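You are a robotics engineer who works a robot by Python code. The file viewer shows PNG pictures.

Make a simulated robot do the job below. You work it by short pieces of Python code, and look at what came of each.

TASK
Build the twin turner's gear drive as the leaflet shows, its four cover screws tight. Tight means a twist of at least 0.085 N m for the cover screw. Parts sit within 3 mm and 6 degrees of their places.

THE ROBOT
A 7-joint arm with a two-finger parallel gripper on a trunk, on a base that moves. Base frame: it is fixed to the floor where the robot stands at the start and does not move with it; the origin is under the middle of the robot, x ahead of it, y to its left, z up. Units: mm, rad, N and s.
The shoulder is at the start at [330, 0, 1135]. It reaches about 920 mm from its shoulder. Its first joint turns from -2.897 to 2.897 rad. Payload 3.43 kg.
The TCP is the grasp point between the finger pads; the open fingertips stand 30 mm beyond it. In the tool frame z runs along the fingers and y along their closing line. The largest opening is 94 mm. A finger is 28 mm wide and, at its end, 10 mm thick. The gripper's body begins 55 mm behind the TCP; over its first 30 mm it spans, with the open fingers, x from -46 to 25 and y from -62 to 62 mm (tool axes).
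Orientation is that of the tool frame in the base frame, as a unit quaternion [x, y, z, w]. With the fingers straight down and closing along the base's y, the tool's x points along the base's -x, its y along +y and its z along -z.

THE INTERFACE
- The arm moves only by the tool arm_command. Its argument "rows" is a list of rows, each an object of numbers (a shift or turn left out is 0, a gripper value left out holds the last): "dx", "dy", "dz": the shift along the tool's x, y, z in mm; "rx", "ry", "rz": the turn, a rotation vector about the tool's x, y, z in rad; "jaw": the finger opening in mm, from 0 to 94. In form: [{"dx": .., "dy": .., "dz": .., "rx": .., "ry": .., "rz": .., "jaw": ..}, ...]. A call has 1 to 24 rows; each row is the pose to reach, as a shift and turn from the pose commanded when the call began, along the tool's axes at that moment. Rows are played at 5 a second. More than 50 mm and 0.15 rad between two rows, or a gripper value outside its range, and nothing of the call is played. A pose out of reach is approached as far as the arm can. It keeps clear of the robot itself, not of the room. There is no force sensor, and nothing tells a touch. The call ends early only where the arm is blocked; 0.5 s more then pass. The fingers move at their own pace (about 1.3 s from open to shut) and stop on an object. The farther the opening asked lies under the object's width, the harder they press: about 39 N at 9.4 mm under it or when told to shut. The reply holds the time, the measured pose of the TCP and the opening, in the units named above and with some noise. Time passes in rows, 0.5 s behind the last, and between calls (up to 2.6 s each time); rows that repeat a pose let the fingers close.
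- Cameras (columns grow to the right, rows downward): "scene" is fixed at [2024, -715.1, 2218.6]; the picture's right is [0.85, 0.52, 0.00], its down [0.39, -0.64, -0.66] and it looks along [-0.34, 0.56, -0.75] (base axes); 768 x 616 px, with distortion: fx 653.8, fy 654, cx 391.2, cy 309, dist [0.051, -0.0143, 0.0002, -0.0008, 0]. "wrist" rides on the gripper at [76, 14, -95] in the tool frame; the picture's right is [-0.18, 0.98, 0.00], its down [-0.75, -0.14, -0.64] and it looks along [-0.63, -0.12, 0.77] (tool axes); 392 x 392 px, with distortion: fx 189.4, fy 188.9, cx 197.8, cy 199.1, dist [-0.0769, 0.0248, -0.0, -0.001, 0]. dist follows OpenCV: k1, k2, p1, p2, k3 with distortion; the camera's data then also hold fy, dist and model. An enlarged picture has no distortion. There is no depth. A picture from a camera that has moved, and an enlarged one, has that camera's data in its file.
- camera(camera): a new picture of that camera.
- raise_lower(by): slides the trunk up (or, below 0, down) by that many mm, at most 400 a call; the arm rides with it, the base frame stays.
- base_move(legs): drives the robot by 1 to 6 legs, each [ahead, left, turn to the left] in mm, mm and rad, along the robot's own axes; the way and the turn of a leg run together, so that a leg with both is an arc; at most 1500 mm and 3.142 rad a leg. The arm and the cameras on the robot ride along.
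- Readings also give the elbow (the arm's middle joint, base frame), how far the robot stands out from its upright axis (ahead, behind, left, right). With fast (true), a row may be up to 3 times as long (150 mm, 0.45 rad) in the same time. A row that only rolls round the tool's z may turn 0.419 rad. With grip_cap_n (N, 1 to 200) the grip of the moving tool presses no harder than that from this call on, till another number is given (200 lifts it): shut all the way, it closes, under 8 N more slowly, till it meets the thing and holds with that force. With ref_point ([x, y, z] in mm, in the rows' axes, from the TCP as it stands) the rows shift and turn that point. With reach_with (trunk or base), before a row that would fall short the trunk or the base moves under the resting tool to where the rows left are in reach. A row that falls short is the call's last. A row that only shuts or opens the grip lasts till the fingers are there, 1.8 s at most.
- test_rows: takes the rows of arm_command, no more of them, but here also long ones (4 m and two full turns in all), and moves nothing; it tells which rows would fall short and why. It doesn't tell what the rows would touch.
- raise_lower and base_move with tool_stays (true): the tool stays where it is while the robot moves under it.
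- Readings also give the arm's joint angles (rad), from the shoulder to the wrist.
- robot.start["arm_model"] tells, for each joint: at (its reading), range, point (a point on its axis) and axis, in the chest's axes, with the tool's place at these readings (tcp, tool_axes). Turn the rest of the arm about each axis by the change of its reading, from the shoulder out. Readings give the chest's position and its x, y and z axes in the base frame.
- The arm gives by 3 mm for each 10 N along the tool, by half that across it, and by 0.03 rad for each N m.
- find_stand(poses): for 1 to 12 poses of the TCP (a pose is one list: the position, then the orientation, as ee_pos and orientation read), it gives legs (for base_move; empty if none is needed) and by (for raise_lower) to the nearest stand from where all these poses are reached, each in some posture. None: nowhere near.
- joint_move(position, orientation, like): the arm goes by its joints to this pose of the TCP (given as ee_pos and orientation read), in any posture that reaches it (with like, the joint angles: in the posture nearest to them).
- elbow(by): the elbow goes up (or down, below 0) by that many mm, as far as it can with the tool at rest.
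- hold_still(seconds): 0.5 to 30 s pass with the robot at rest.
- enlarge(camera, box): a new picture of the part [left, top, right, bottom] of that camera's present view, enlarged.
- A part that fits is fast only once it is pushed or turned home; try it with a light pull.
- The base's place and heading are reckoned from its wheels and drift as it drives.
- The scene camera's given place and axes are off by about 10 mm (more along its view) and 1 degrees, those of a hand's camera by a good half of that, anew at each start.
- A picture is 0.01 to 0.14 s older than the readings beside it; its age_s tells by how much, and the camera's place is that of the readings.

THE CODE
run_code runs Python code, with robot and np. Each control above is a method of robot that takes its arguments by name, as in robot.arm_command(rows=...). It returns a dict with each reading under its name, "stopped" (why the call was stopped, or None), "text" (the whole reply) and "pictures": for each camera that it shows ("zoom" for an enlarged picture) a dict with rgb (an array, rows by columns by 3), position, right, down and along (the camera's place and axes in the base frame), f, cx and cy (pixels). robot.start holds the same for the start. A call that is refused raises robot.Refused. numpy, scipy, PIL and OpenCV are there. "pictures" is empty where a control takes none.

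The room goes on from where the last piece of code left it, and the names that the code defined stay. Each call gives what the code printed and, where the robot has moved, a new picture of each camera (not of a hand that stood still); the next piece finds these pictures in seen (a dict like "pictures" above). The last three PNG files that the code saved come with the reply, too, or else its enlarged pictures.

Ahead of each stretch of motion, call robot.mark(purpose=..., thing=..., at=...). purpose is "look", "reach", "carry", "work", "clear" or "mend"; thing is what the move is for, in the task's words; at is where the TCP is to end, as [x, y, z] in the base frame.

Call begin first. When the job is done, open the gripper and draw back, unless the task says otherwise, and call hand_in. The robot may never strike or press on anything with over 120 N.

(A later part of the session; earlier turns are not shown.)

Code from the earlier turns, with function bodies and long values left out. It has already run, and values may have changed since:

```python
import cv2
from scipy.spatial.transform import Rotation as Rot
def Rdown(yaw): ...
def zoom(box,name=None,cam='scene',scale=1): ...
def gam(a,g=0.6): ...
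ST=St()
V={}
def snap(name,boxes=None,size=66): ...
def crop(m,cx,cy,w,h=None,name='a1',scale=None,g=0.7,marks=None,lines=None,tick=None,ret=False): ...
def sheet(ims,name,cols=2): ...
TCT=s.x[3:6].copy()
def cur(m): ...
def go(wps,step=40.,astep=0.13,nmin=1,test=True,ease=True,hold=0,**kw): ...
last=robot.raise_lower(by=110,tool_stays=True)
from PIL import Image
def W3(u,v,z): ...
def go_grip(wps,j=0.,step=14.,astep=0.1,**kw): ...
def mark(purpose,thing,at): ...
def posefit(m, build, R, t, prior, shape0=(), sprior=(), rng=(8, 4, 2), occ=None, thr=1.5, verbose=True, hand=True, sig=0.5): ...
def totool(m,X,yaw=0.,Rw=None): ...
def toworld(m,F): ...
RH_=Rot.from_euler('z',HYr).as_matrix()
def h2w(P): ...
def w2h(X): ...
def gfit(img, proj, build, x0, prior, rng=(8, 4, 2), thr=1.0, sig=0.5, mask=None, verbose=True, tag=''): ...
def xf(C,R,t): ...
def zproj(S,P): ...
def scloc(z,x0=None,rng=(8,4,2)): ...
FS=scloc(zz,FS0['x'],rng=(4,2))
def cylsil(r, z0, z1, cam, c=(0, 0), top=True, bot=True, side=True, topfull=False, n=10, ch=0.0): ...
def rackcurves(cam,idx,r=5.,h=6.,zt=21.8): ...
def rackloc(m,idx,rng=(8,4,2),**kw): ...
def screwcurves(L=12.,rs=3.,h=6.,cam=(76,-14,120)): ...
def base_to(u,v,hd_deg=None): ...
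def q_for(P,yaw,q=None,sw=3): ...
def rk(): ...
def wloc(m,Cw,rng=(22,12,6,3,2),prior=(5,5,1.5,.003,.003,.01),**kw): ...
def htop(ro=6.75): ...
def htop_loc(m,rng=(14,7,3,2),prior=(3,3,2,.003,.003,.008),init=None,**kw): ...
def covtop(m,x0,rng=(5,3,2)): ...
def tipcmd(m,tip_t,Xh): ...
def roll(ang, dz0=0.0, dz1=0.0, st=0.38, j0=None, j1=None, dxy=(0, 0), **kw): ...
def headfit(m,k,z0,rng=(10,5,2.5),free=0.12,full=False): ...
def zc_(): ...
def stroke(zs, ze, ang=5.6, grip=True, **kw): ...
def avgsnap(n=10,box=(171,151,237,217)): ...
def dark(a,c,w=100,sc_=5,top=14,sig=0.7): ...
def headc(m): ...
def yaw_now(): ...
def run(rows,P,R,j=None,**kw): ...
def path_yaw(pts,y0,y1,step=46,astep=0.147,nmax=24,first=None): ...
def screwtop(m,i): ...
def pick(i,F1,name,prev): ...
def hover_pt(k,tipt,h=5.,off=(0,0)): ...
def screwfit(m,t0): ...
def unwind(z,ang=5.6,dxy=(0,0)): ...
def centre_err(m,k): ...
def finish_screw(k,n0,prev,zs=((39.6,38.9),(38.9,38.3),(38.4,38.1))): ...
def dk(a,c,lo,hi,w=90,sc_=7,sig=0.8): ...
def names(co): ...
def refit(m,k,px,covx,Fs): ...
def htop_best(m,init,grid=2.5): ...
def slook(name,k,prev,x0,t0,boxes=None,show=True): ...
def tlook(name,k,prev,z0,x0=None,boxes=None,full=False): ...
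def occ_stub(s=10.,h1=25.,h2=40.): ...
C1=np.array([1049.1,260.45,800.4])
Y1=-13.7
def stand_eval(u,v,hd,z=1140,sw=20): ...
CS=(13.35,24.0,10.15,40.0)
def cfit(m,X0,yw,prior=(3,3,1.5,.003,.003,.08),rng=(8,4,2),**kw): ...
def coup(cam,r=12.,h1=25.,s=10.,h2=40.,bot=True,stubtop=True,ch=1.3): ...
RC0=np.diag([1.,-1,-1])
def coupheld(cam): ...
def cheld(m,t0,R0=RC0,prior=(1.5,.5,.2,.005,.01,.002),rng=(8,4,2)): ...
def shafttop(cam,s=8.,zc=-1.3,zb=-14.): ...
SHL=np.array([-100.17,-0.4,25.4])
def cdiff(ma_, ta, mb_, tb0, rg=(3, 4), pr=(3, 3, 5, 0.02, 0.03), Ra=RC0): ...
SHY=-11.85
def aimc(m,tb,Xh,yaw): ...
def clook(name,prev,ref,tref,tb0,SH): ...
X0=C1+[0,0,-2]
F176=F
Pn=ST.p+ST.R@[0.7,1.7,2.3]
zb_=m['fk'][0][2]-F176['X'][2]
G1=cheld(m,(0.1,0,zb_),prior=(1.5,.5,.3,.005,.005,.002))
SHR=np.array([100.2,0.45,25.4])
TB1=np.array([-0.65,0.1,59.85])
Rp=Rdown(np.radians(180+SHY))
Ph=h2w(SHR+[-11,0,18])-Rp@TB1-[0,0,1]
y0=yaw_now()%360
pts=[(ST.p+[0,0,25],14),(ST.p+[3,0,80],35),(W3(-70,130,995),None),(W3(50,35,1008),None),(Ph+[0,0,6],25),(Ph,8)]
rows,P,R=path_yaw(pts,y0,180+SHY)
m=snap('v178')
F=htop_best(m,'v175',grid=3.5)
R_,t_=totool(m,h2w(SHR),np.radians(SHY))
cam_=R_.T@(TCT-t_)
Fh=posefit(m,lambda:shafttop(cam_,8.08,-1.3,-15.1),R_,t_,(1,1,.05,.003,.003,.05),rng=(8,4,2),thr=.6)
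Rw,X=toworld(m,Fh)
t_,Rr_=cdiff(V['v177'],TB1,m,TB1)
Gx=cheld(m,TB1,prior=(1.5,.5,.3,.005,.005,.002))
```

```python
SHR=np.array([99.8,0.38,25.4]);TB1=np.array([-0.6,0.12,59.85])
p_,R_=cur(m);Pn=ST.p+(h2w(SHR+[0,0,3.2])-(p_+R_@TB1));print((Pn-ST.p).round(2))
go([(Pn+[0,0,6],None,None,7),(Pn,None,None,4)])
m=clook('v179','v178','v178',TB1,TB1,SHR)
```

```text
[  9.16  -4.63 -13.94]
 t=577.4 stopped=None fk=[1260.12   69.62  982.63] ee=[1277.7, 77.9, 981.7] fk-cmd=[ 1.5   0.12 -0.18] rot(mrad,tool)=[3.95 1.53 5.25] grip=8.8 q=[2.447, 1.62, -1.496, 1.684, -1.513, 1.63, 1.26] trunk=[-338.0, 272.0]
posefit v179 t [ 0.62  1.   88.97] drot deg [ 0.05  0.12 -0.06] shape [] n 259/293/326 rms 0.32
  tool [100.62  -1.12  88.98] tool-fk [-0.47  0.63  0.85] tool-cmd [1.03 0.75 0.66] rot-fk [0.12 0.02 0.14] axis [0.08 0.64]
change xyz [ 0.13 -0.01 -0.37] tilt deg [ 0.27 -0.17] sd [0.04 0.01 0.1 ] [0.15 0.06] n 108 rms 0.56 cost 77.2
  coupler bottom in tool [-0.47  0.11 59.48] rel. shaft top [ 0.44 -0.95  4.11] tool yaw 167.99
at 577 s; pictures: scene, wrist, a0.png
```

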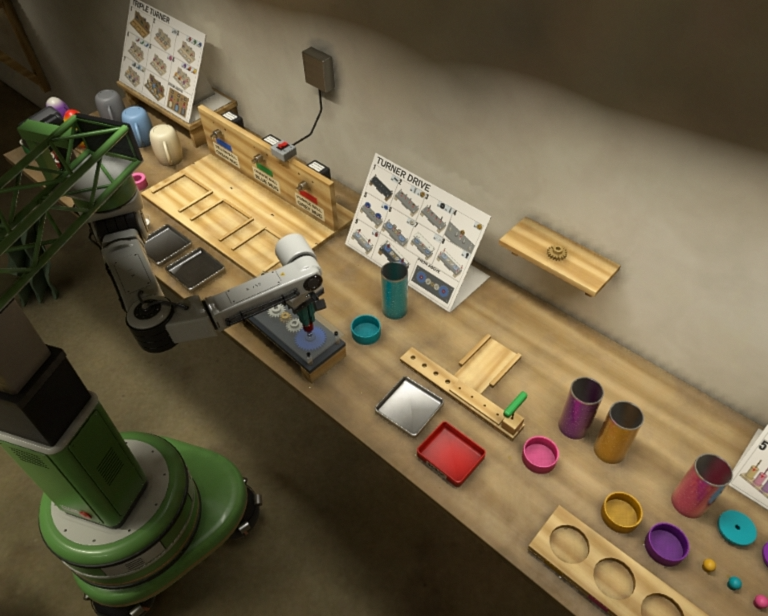

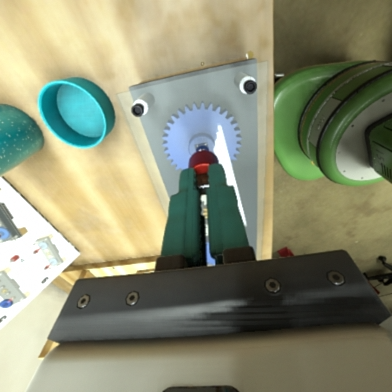

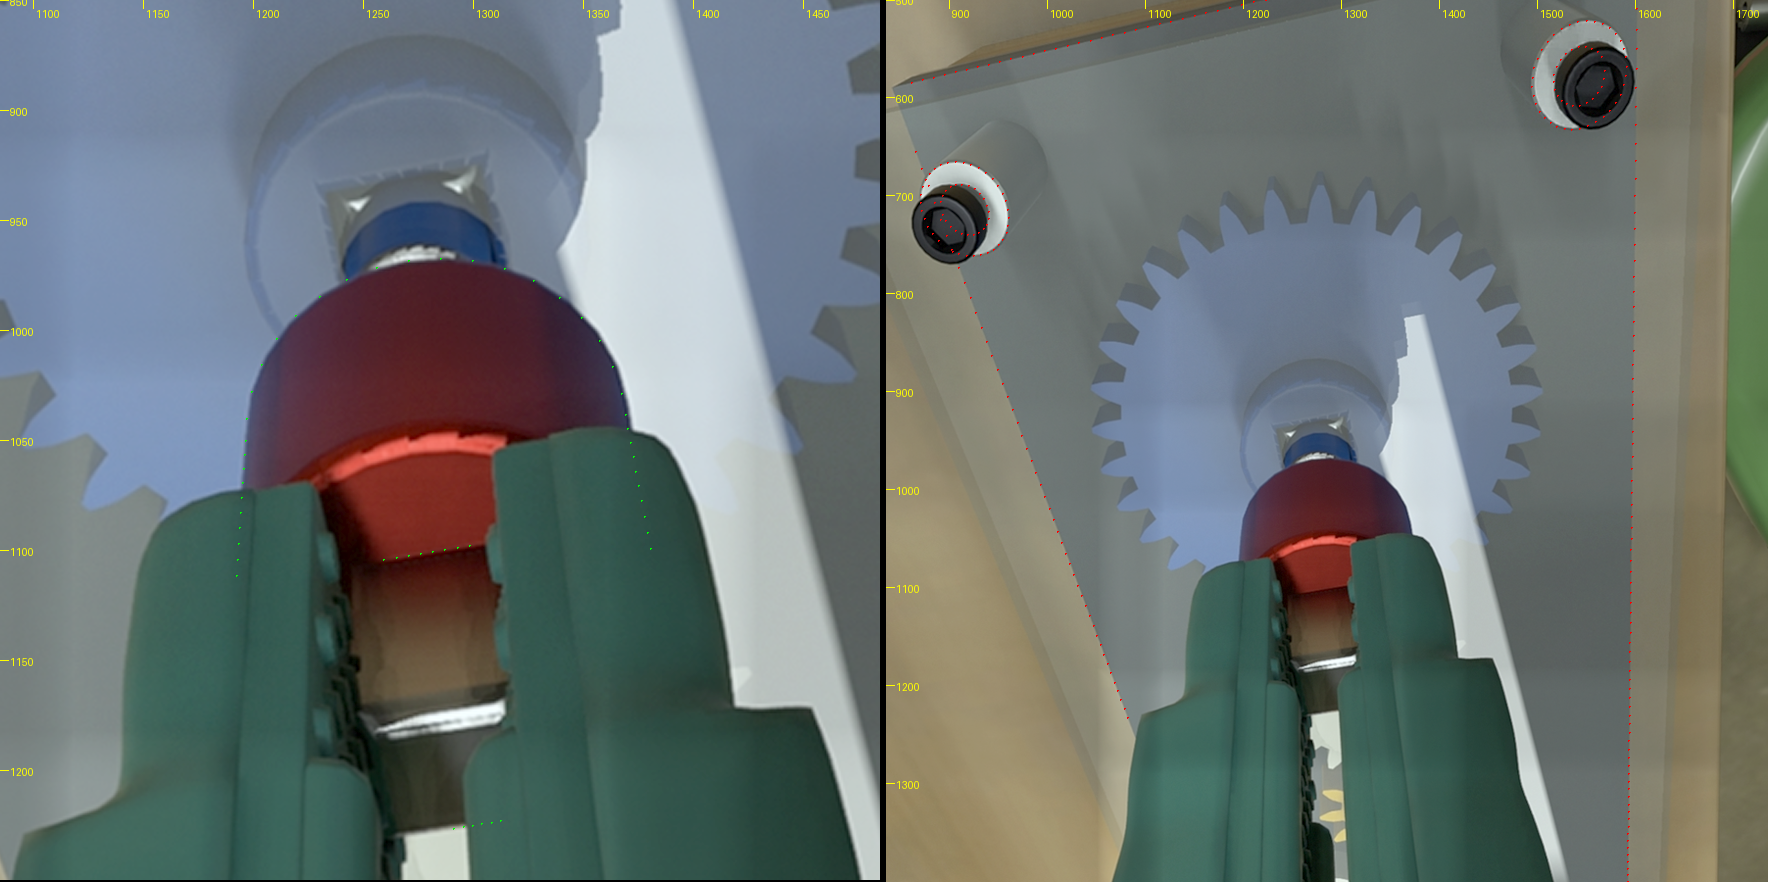

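```python
p_,R_=cur(m);P1=ST.p+(h2w(SHR+[0.05,-0.1,1.5])-(p_+R_@TB1));print((P1-ST.p).round(2))
go([(P1,None,None,1.5),(P1-[0,0,8.5],None,None,2.2)])
m=clook('v180','v179','v178',TB1,TB1,SHR)
```

```text
[-0.07  0.89 -2.23]
 t=579.3 stopped=None fk=[1259.44   70.63  972.34] ee=[1277.2, 77.3, 972.2] fk-cmd=[0.89 0.23 0.25] rot(mrad,tool)=[5.8  0.75 3.76] grip=8.8 q=[2.447, 1.606, -1.51, 1.689, -1.527, 1.616, 1.262] trunk=[-338.0, 272.0]
posefit v180 t [ 0.09  0.06 78.75] drot deg [0.08 0.06 0.08] shape [] n 254/285/322 rms 0.36
  tool [100.14  -1.11  78.75] tool-fk [-0.26 -0.27  0.91] tool-cmd [ 0.63 -0.04  1.17] rot-fk [ 0.03 -0.02  0.06] axis [0.1  0.66]
change xyz [ 0.05 -0.04 -0.13] tilt deg [ 0.12 -0.05] sd [0.04 0.01 0.1 ] [0.14 0.06] n 107 rms 0.63 cost 96.6
  coupler bottom in tool [-0.55  0.08 59.72] rel. shaft top [-0.11 -0.89 -6.36] tool yaw 168.0
at 579 s; pictures: scene, wrist, a0.png
```

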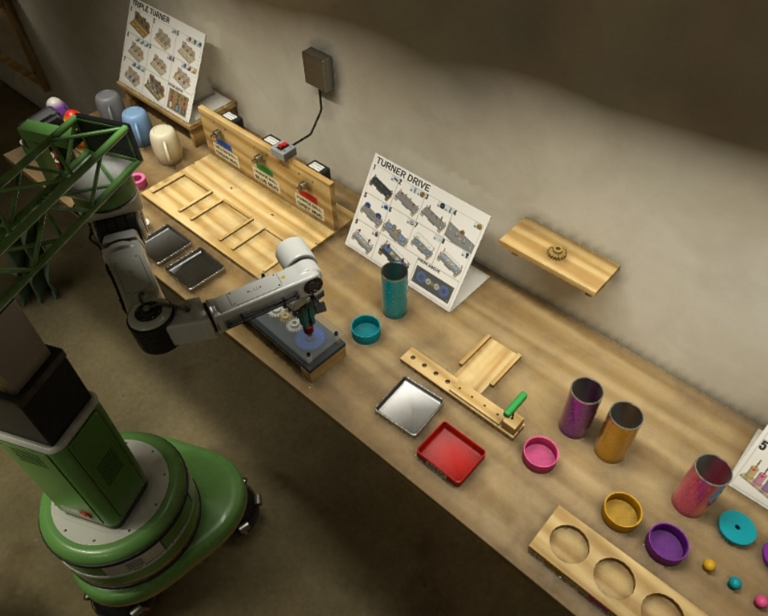

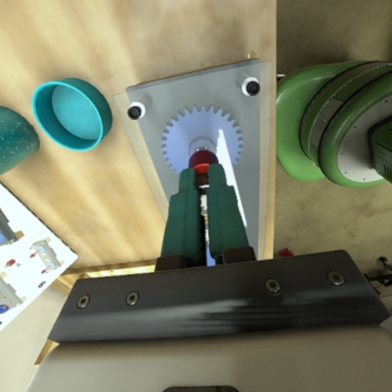

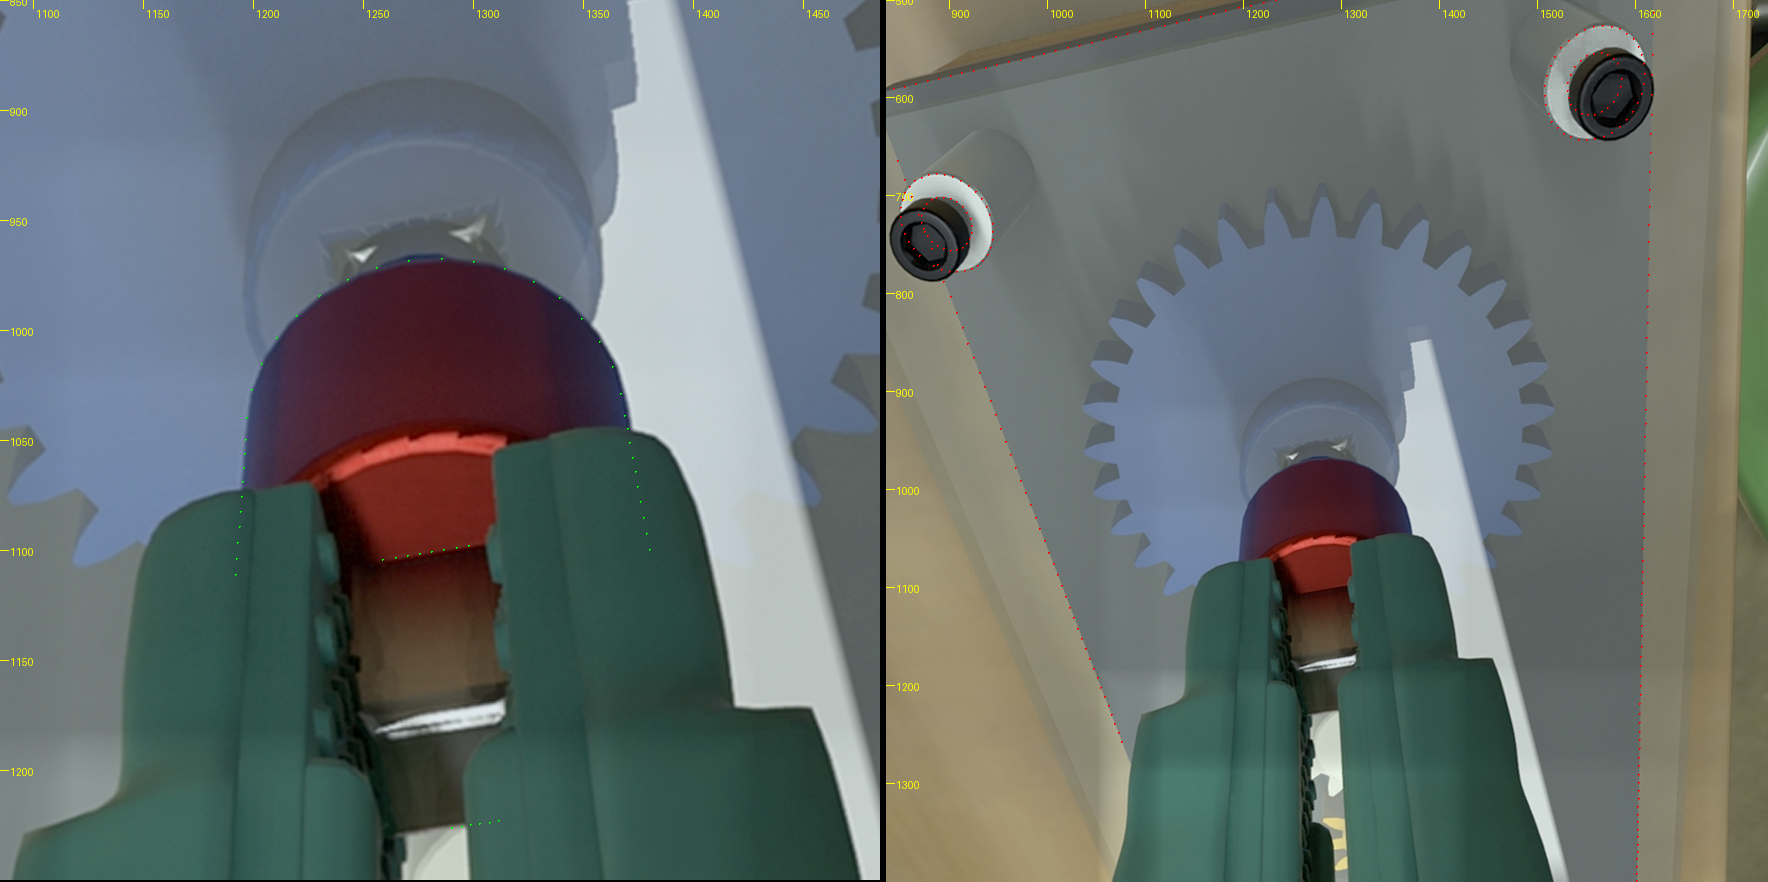

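```python
mark('work','red coupler (second), push home on the right shaft',ST.p-[0,0,9])
go([(ST.p+RH_@[0.1,0.5,-7],None,None,2.6),(ST.p+RH_@[0.1,0.5,-13.8],None,None,1.8)])
m=clook('v181','v180','v178',TB1,TB1,SHR)
```

```text
t=581.0 stopped=None fk=[1259.77   70.77  964.12] ee=[1277.6, 78.3, 964.2] fk-cmd=[ 1.02 -0.09  5.84] rot(mrad,tool)=[6.76 2.88 4.82] grip=8.8 q=[2.447, 1.595, -1.522, 1.691, -1.541, 1.604, 1.264] trunk=[-338.0, 272.0]
posefit v181 t [-0.58 -0.83 70.73] drot deg [ 0.13 -0.01 -0.07] shape [] n 252/283/322 rms 0.32
  tool [100.22  -0.02  70.72] tool-fk [-0.28  0.64  1.1 ] tool-cmd [0.74 0.55 6.94] rot-fk [-0.1   0.01  0.13] axis [0.21 0.59]
change xyz [ 0.03 -0.04 -0.1 ] tilt deg [ 0.05 -0.07] sd [0.03 0.01 0.09] [0.14 0.06] n 107 rms 0.09 cost 8.4
  coupler bottom in tool [-0.57  0.08 59.75] rel. shaft top [  0.07   0.14 -14.43] tool yaw 168.01
at 581 s; pictures: scene, wrist, a0.png
```

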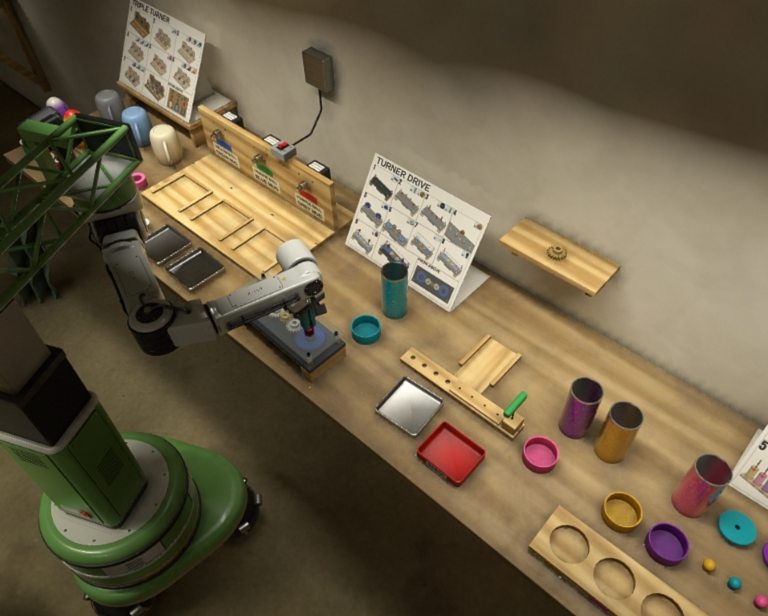

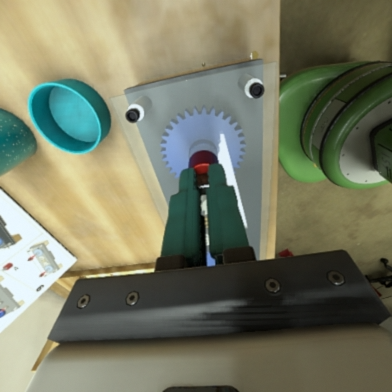

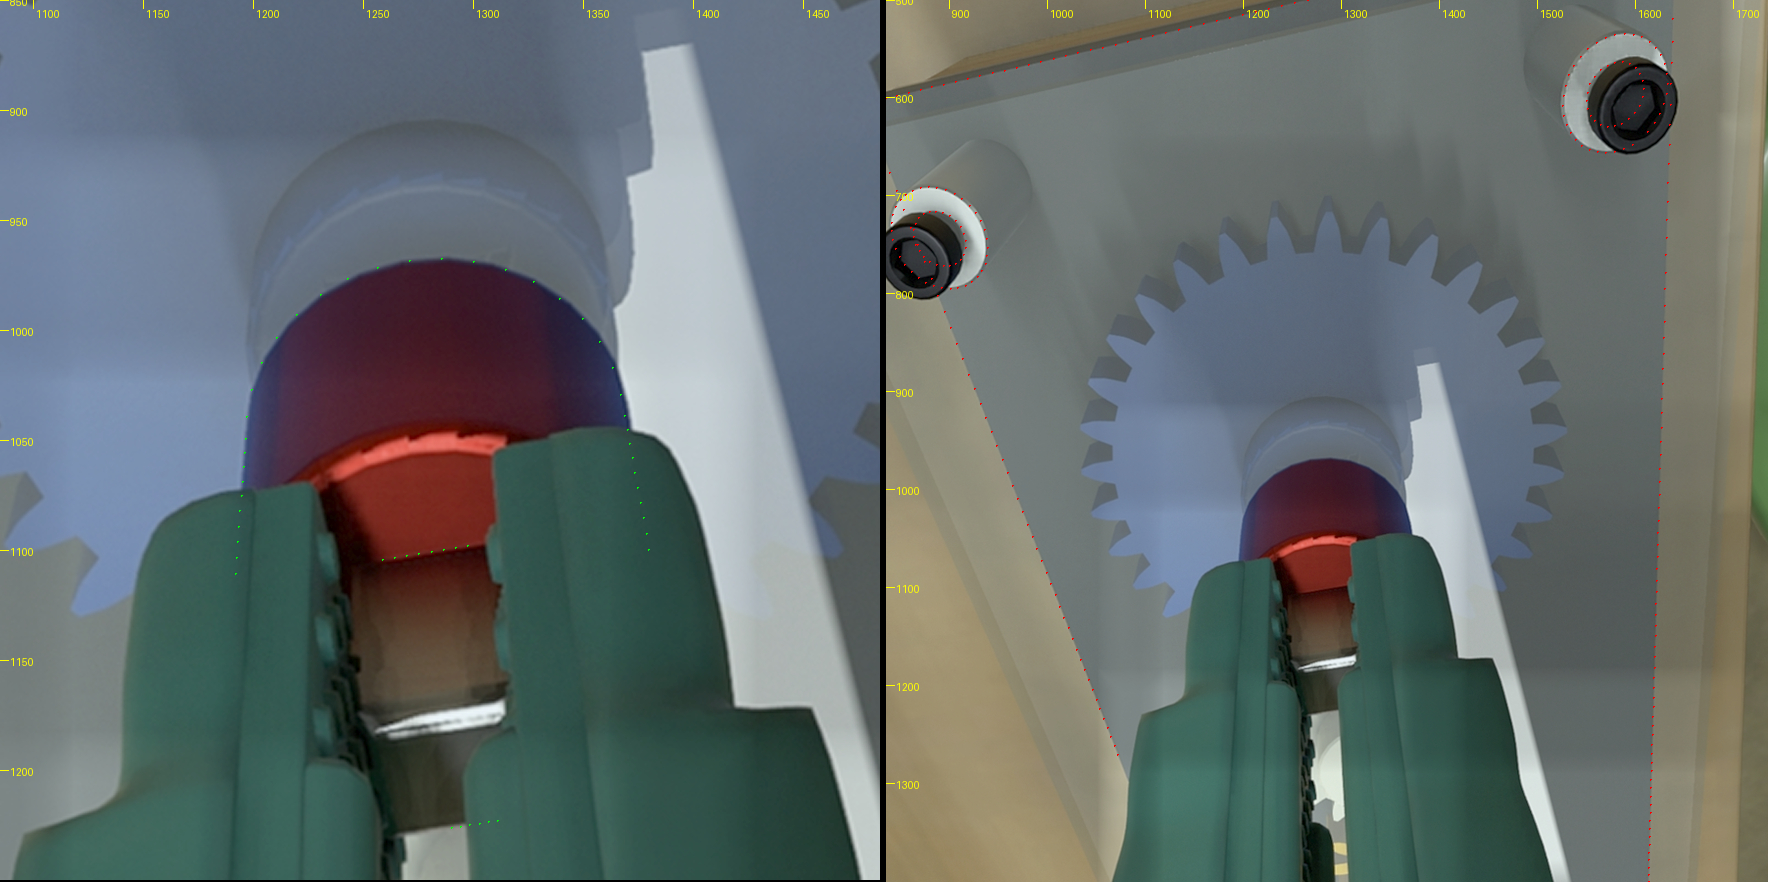

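```python
for ref in ('v181','v178'):
  for nm in ('v175','v174','v170'):
    t_,Rr_=cdiff(V[ref],TB1,V[nm],(1.2,0,57.7));p_,R_=cur(V[nm]);print(ref,nm,t_.round(2),(w2h(p_+R_@t_)-SHL).round(2))
```

```text
change xyz [ 1.98 -0.16 -2.4 ] tilt deg [ 0.32 -0.16] sd [0.03 0.01 0.09] [0.15 0.06] n 110 rms 0.43 cost 42.9
v181 v175 [ 1.38 -0.04 57.45] [  0.38  -0.23 -14.4 ]
change xyz [ 1.96 -0.18 -2.35] tilt deg [ 0.31 -0.14] sd [0.03 0.01 0.09] [0.14 0.06] n 110 rms 0.4 cost 39.6
v181 v174 [ 1.36 -0.06 57.5 ] [  0.29  -0.28 -14.39]
change xyz [ 1.93 -0.19 -2.32] tilt deg [ 0.39 -0.17] sd [0.03 0.01 0.09] [0.14 0.06] n 110 rms 0.27 cost 26.1
v181 v170 [ 1.33 -0.07 57.53] [-8.91  2.82 20.02]
change xyz [ 2.   -0.2  -2.49] tilt deg [ 0.35 -0.22] sd [0.03 0.01 0.09] [0.14 0.06] n 109 rms 0.14 cost 15.9
v178 v175 [ 1.4  -0.08 57.36] [  0.4   -0.2  -14.31]
change xyz [ 1.99 -0.22 -2.44] tilt deg [ 0.35 -0.2 ] sd [0.03 0.01 0.09] [0.14 0.06] n 109 rms 0.53 cost 37.6
v178 v174 [ 1.39 -0.1  57.41] [  0.32  -0.25 -14.29]
change xyz [ 1.96 -0.23 -2.42] tilt deg [ 0.43 -0.23] sd [0.03 0.01 0.09] [0.13 0.06] n 109 rms 0.48 cost 32.2
v178 v170 [ 1.36 -0.11 57.43] [-8.88  2.85 20.12]
at 581 s; pictures: none, as the robot has not moved
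```

```python
Pe=W3(-320,110,1060)
y0=yaw_now()%360
pts=[(ST.p+[0,0,42],14),(W3(50,15,1045),35),(W3(-120,80,1060),None),(Pe+[25,-8,0],None),(Pe,22)]
rows,P,R=path_yaw(pts,y0,y0,first=[dict(dz=-6.0),dict(dz=-6.0,jaw=30.)]);rows[6]['jaw']=60.
print(len(rows),[round(r_['dz'],1) for r_ in rows])
mark('clear','gear drive, let go of the coupler and draw back',Pe)
run(rows,P,R,60.)
ZF=zoom((225,255,355,392),'l1')
sheet([Image.fromarray(zoom(b_)['rgb']) for b_ in ((232,268,292,316),(282,308,342,356))],'a0',2)
```

```text
17 [-6.0, -6.0, -13.1, -26.3, -39.4, -58.1, -78.3, -88.7, -92.2, -95.7, -99.2, -101.5, -101.5, -101.5, -101.5, -101.5, -101.5]
 t=585.4 stopped=None fk=[ 858.05  253.1  1061.15] ee=[884.2, 272.6, 1060.1] fk-cmd=[-1.28 -0.72  1.15] rot(mrad,tool)=[ 1.08  1.12 -3.23] grip=59.8 q=[1.623, 1.965, -1.408, 2.238, -1.169, 1.449, 2.634] trunk=[-338.0, 272.0]
at 585 s; pictures: scene, wrist, l1.png, a0.png
```

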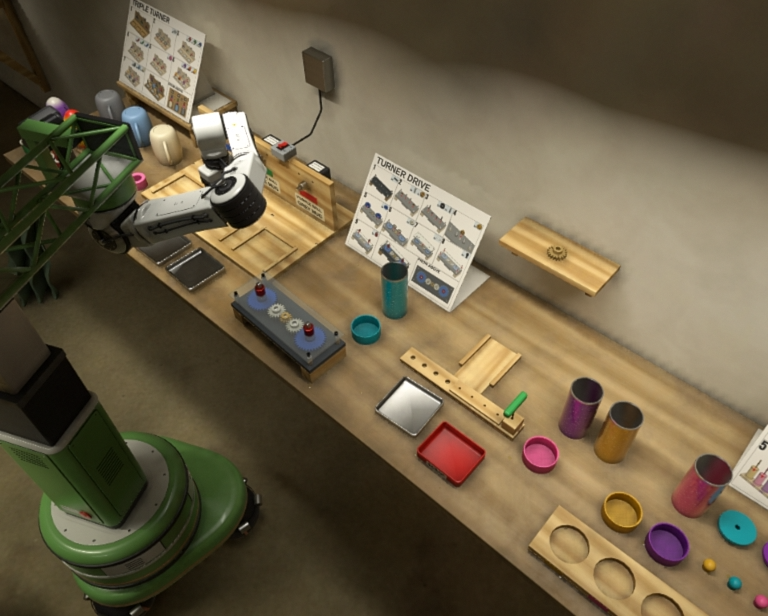

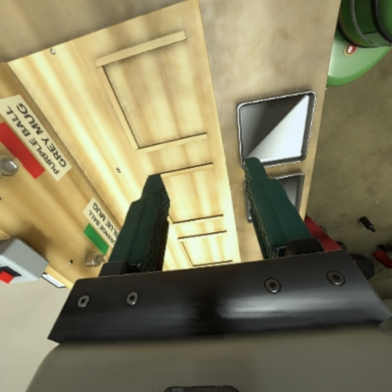

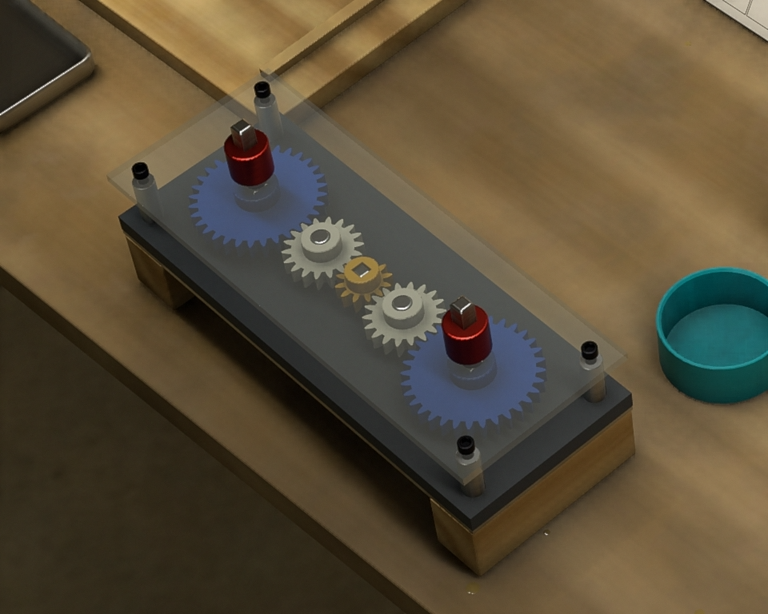

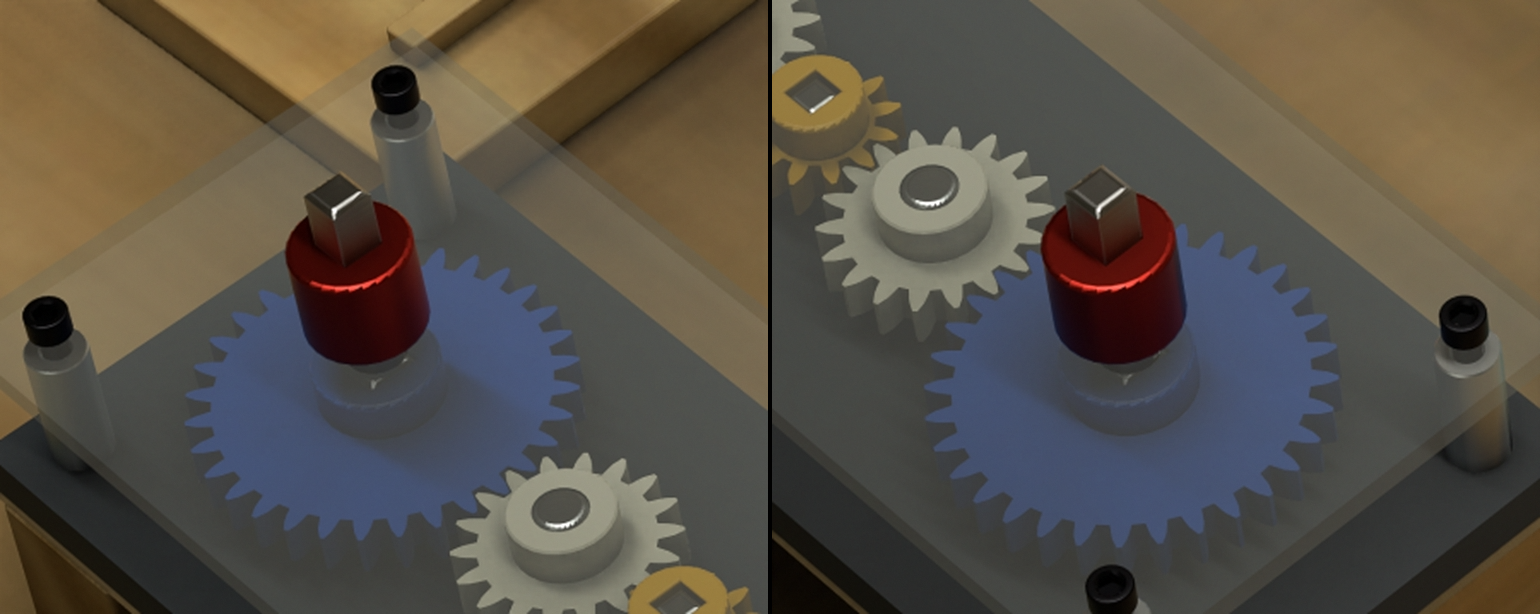

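```python
Fz=scloc(ZF,x0=FS['x']);Sz=Fz['S']
for SH in (SHL,SHR):
    camh=w2h(Sz['position'])
    def bld(x):
        o=np.array([SH[0]+x[0],SH[1]+x[1],SH[2]-14.4+x[2]]);return xf(coup(camh-o,*CS),RH_,h2w(o))
    Fc=gfit(ZF,lambda x,P:zproj(Sz,P),bld,np.zeros(3),(.4,.4,3),rng=(5,3,2),tag='coupler dx,dy,dz')
now=np.mean([robot.camera(camera='scene')['pictures']['scene']['rgb'].astype(np.float32) for _ in range(4)],0);st=robot.start['pictures']['scene']['rgb'].astype(np.float32)
g_=np.median(now[150:450,400:760]/(st[150:450,400:760]+1),axis=(0,1));dif=np.abs(cv2.GaussianBlur(now-st*g_,(0,0),1)).max(-1)
Image.fromarray(np.clip(dif*5,0,255).astype(np.uint8)).resize((1536,1232),Image.BILINEAR).save('a0.png')
Image.fromarray(gam(now.astype(np.uint8),0.7)).resize((1536,1232),Image.LANCZOS).save('a1.png')
Image.fromarray(gam(zoom((340,148,495,315))['rgb'],0.8)).resize((1536,1228),Image.LANCZOS).save('l1.png')
```

```text
gfit scene cam [ 3.71  0.65 -0.5  -3.05 -3.67 -2.5 ] n 324/374/424 rms 0.43
gfit coupler dx,dy,dz [-0.19 -0.06 -0.76] n 95/101/110 rms 0.37
gfit coupler dx,dy,dz [-0.34 -0.29 -1.44] n 99/104/110 rms 0.29
at 585 s; pictures: a0.png, a1.png, l1.png
```

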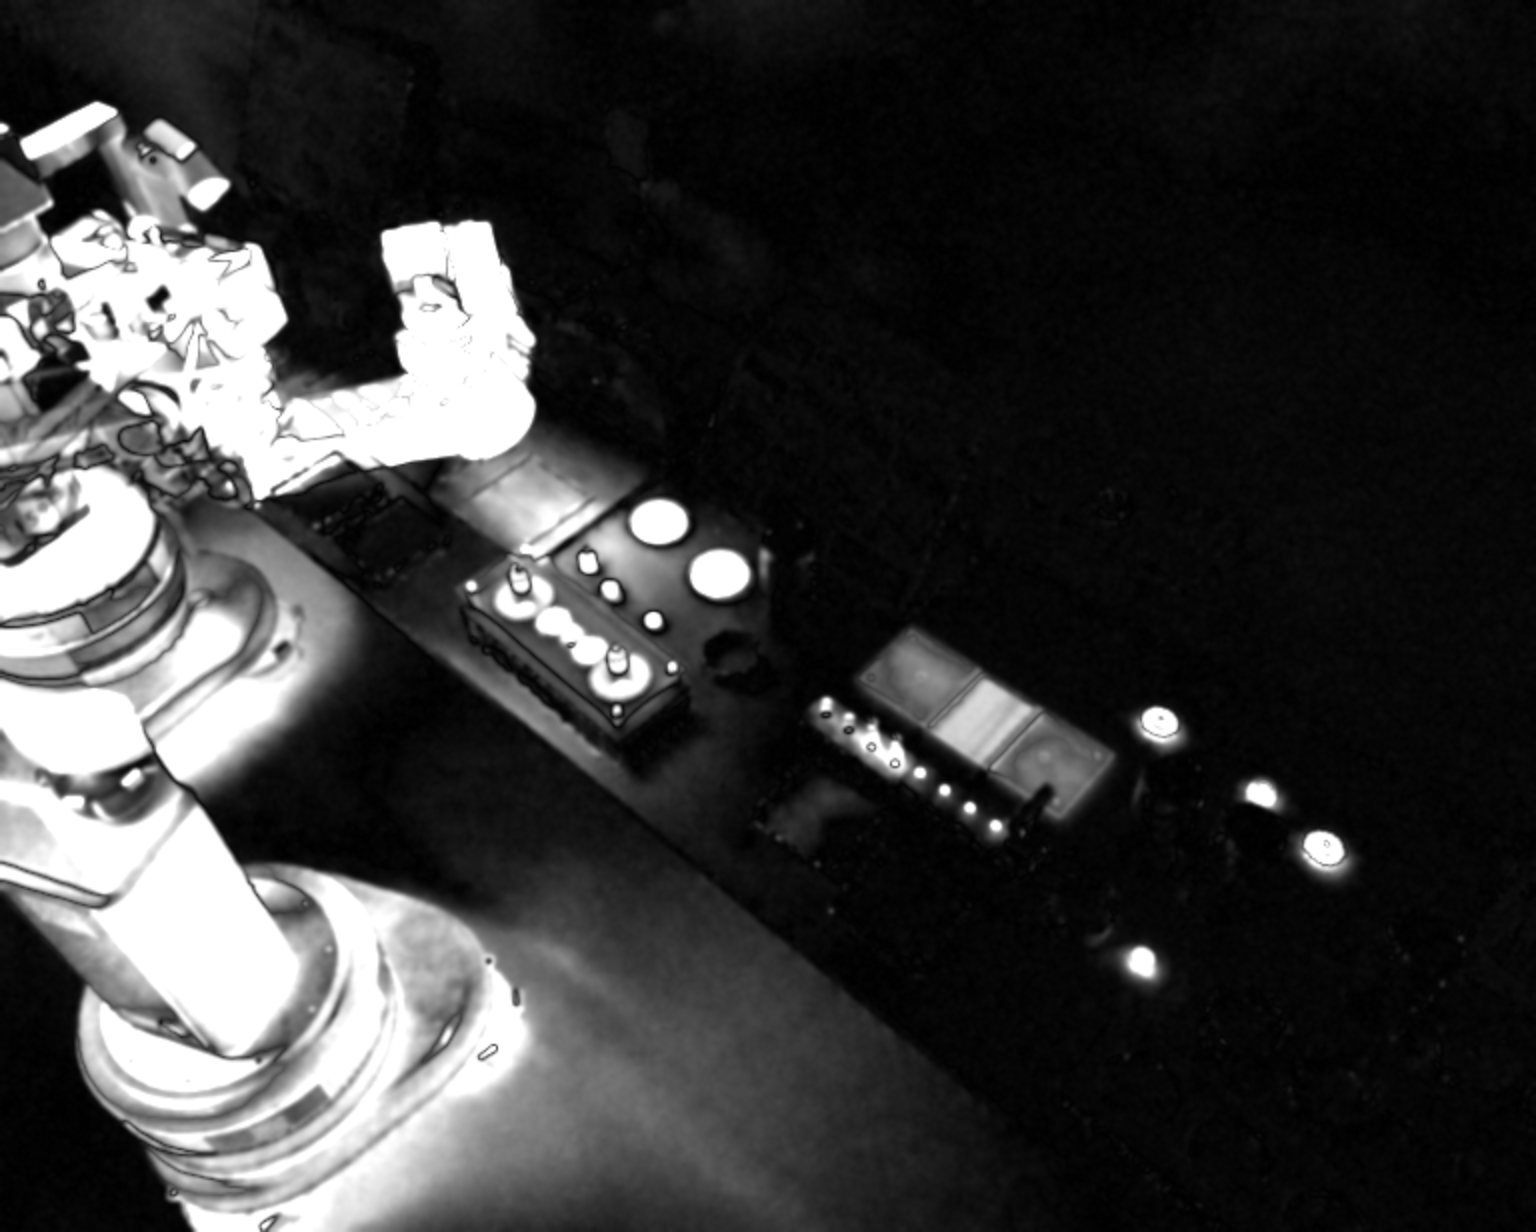

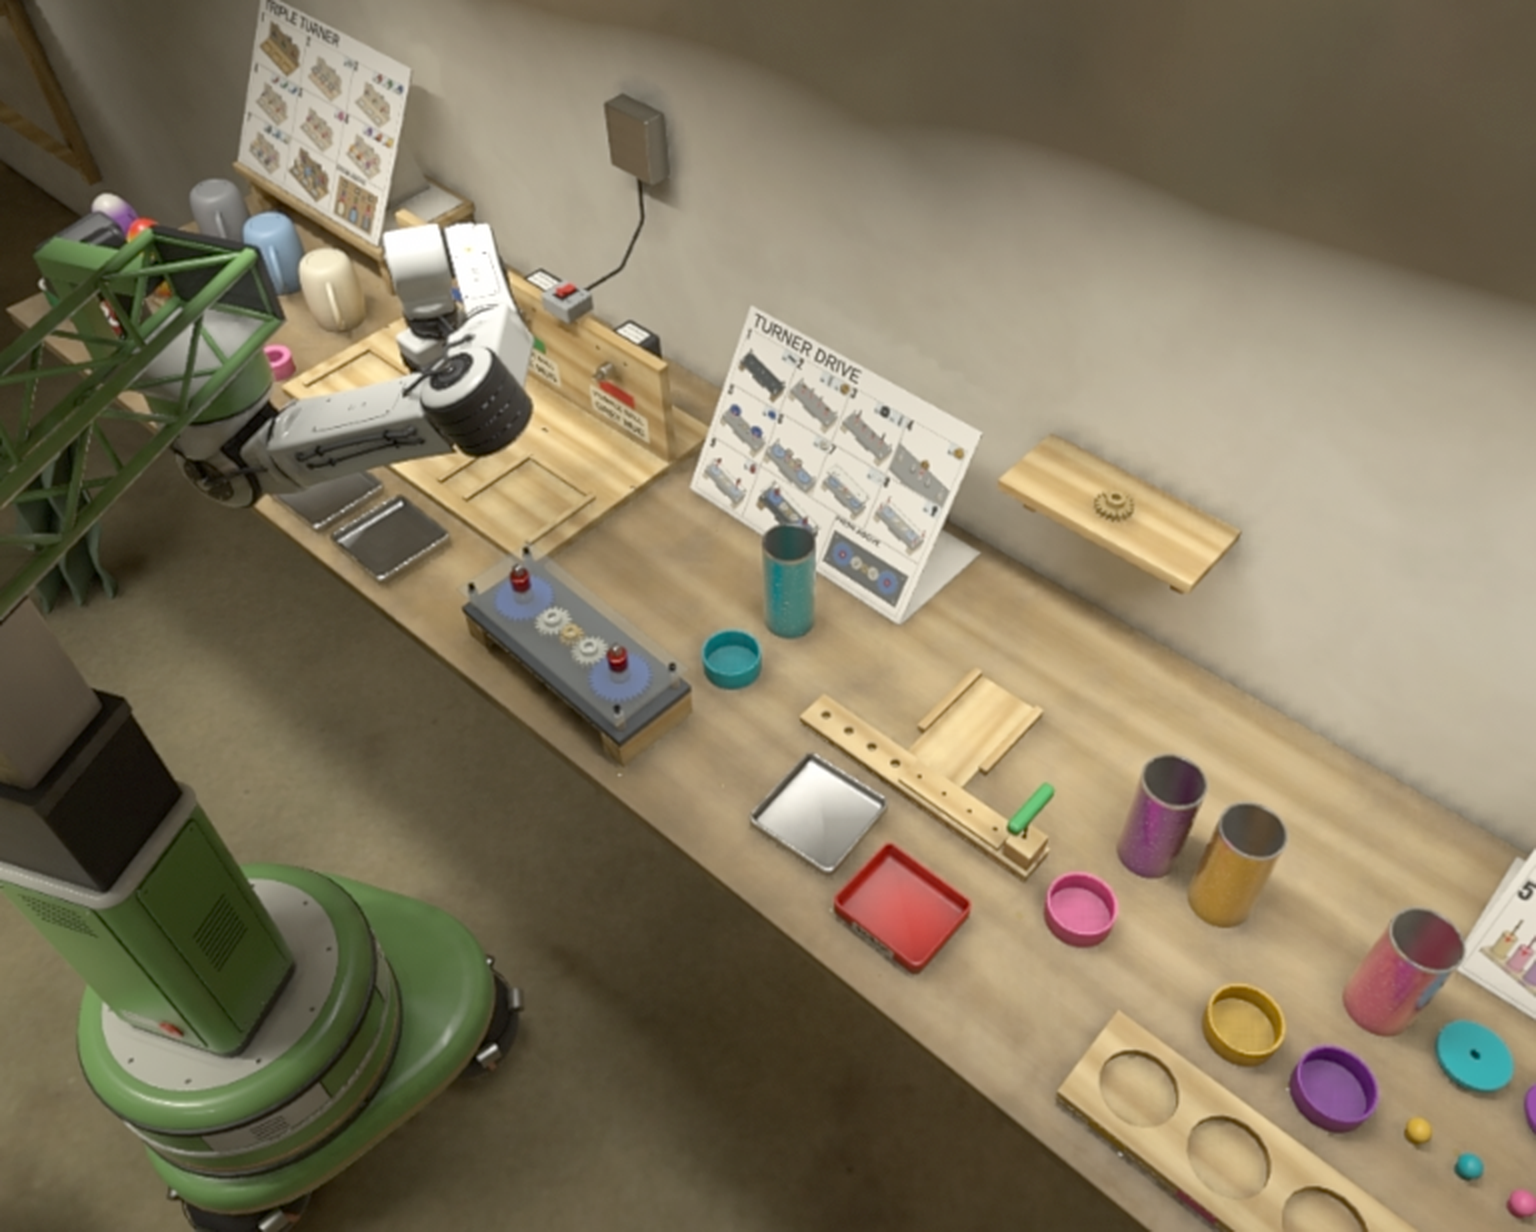

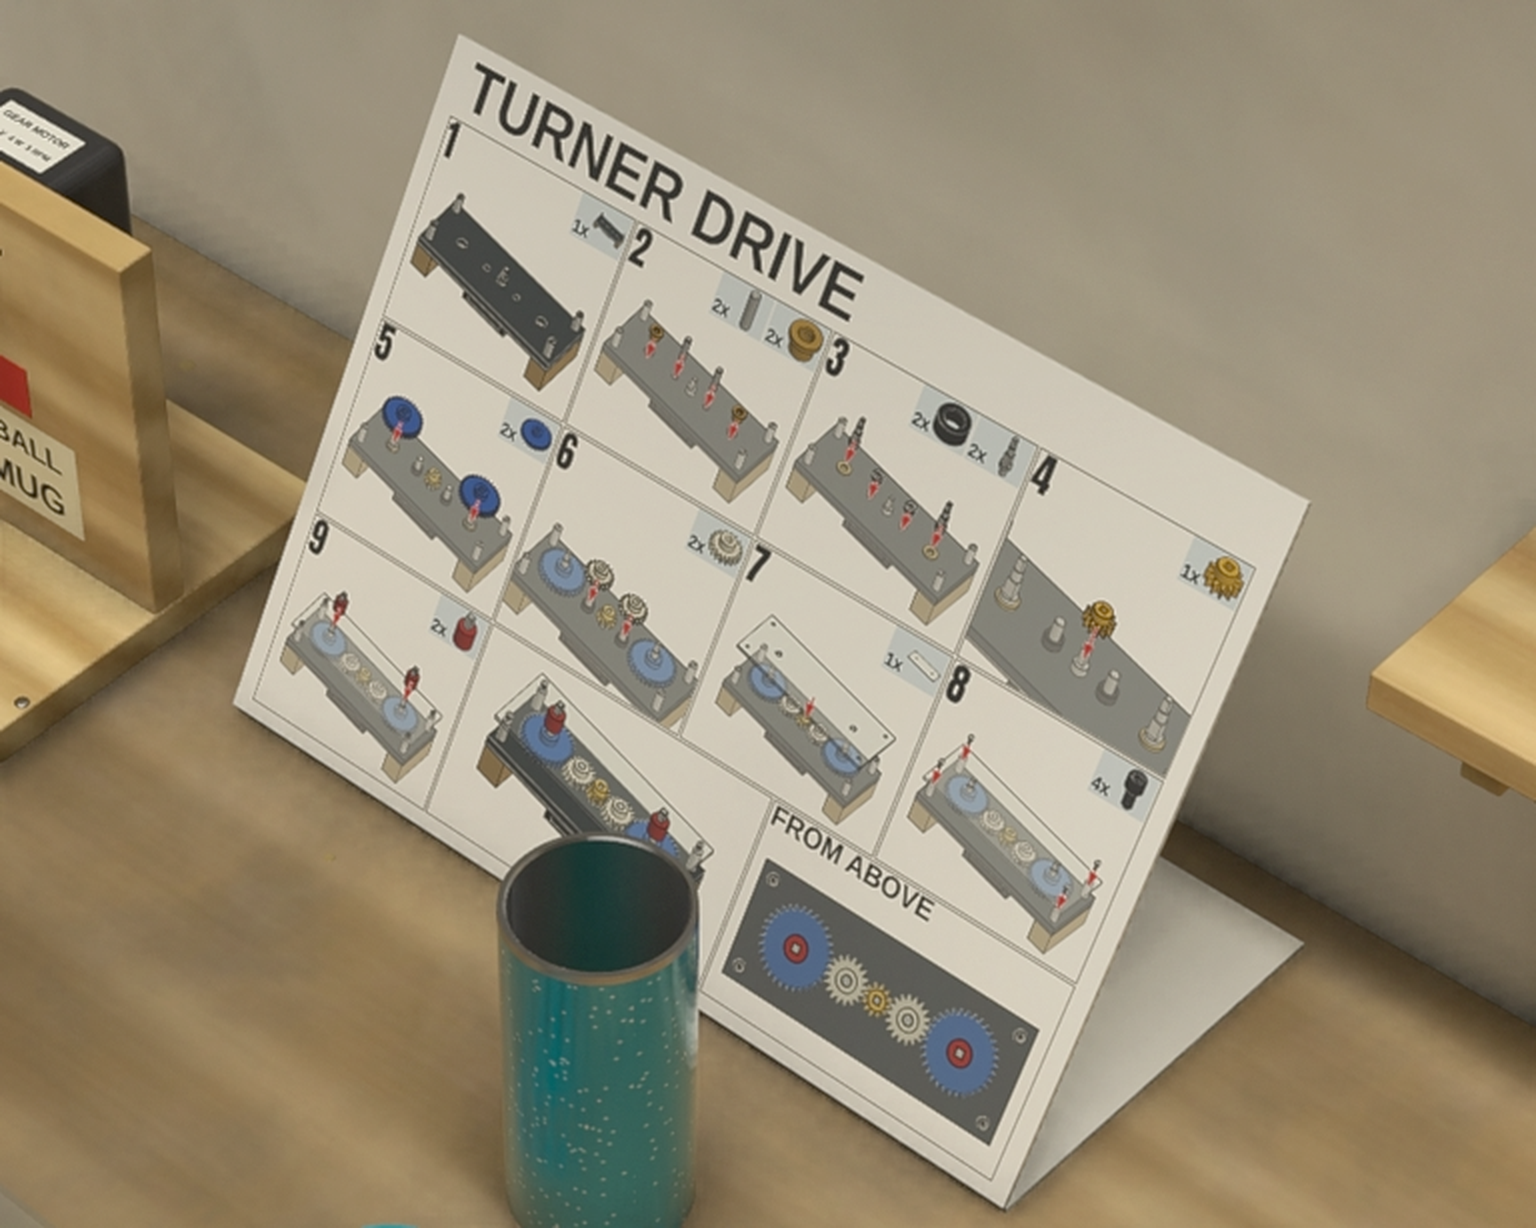

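Request:
hand_in()

```text
Handed in.
```

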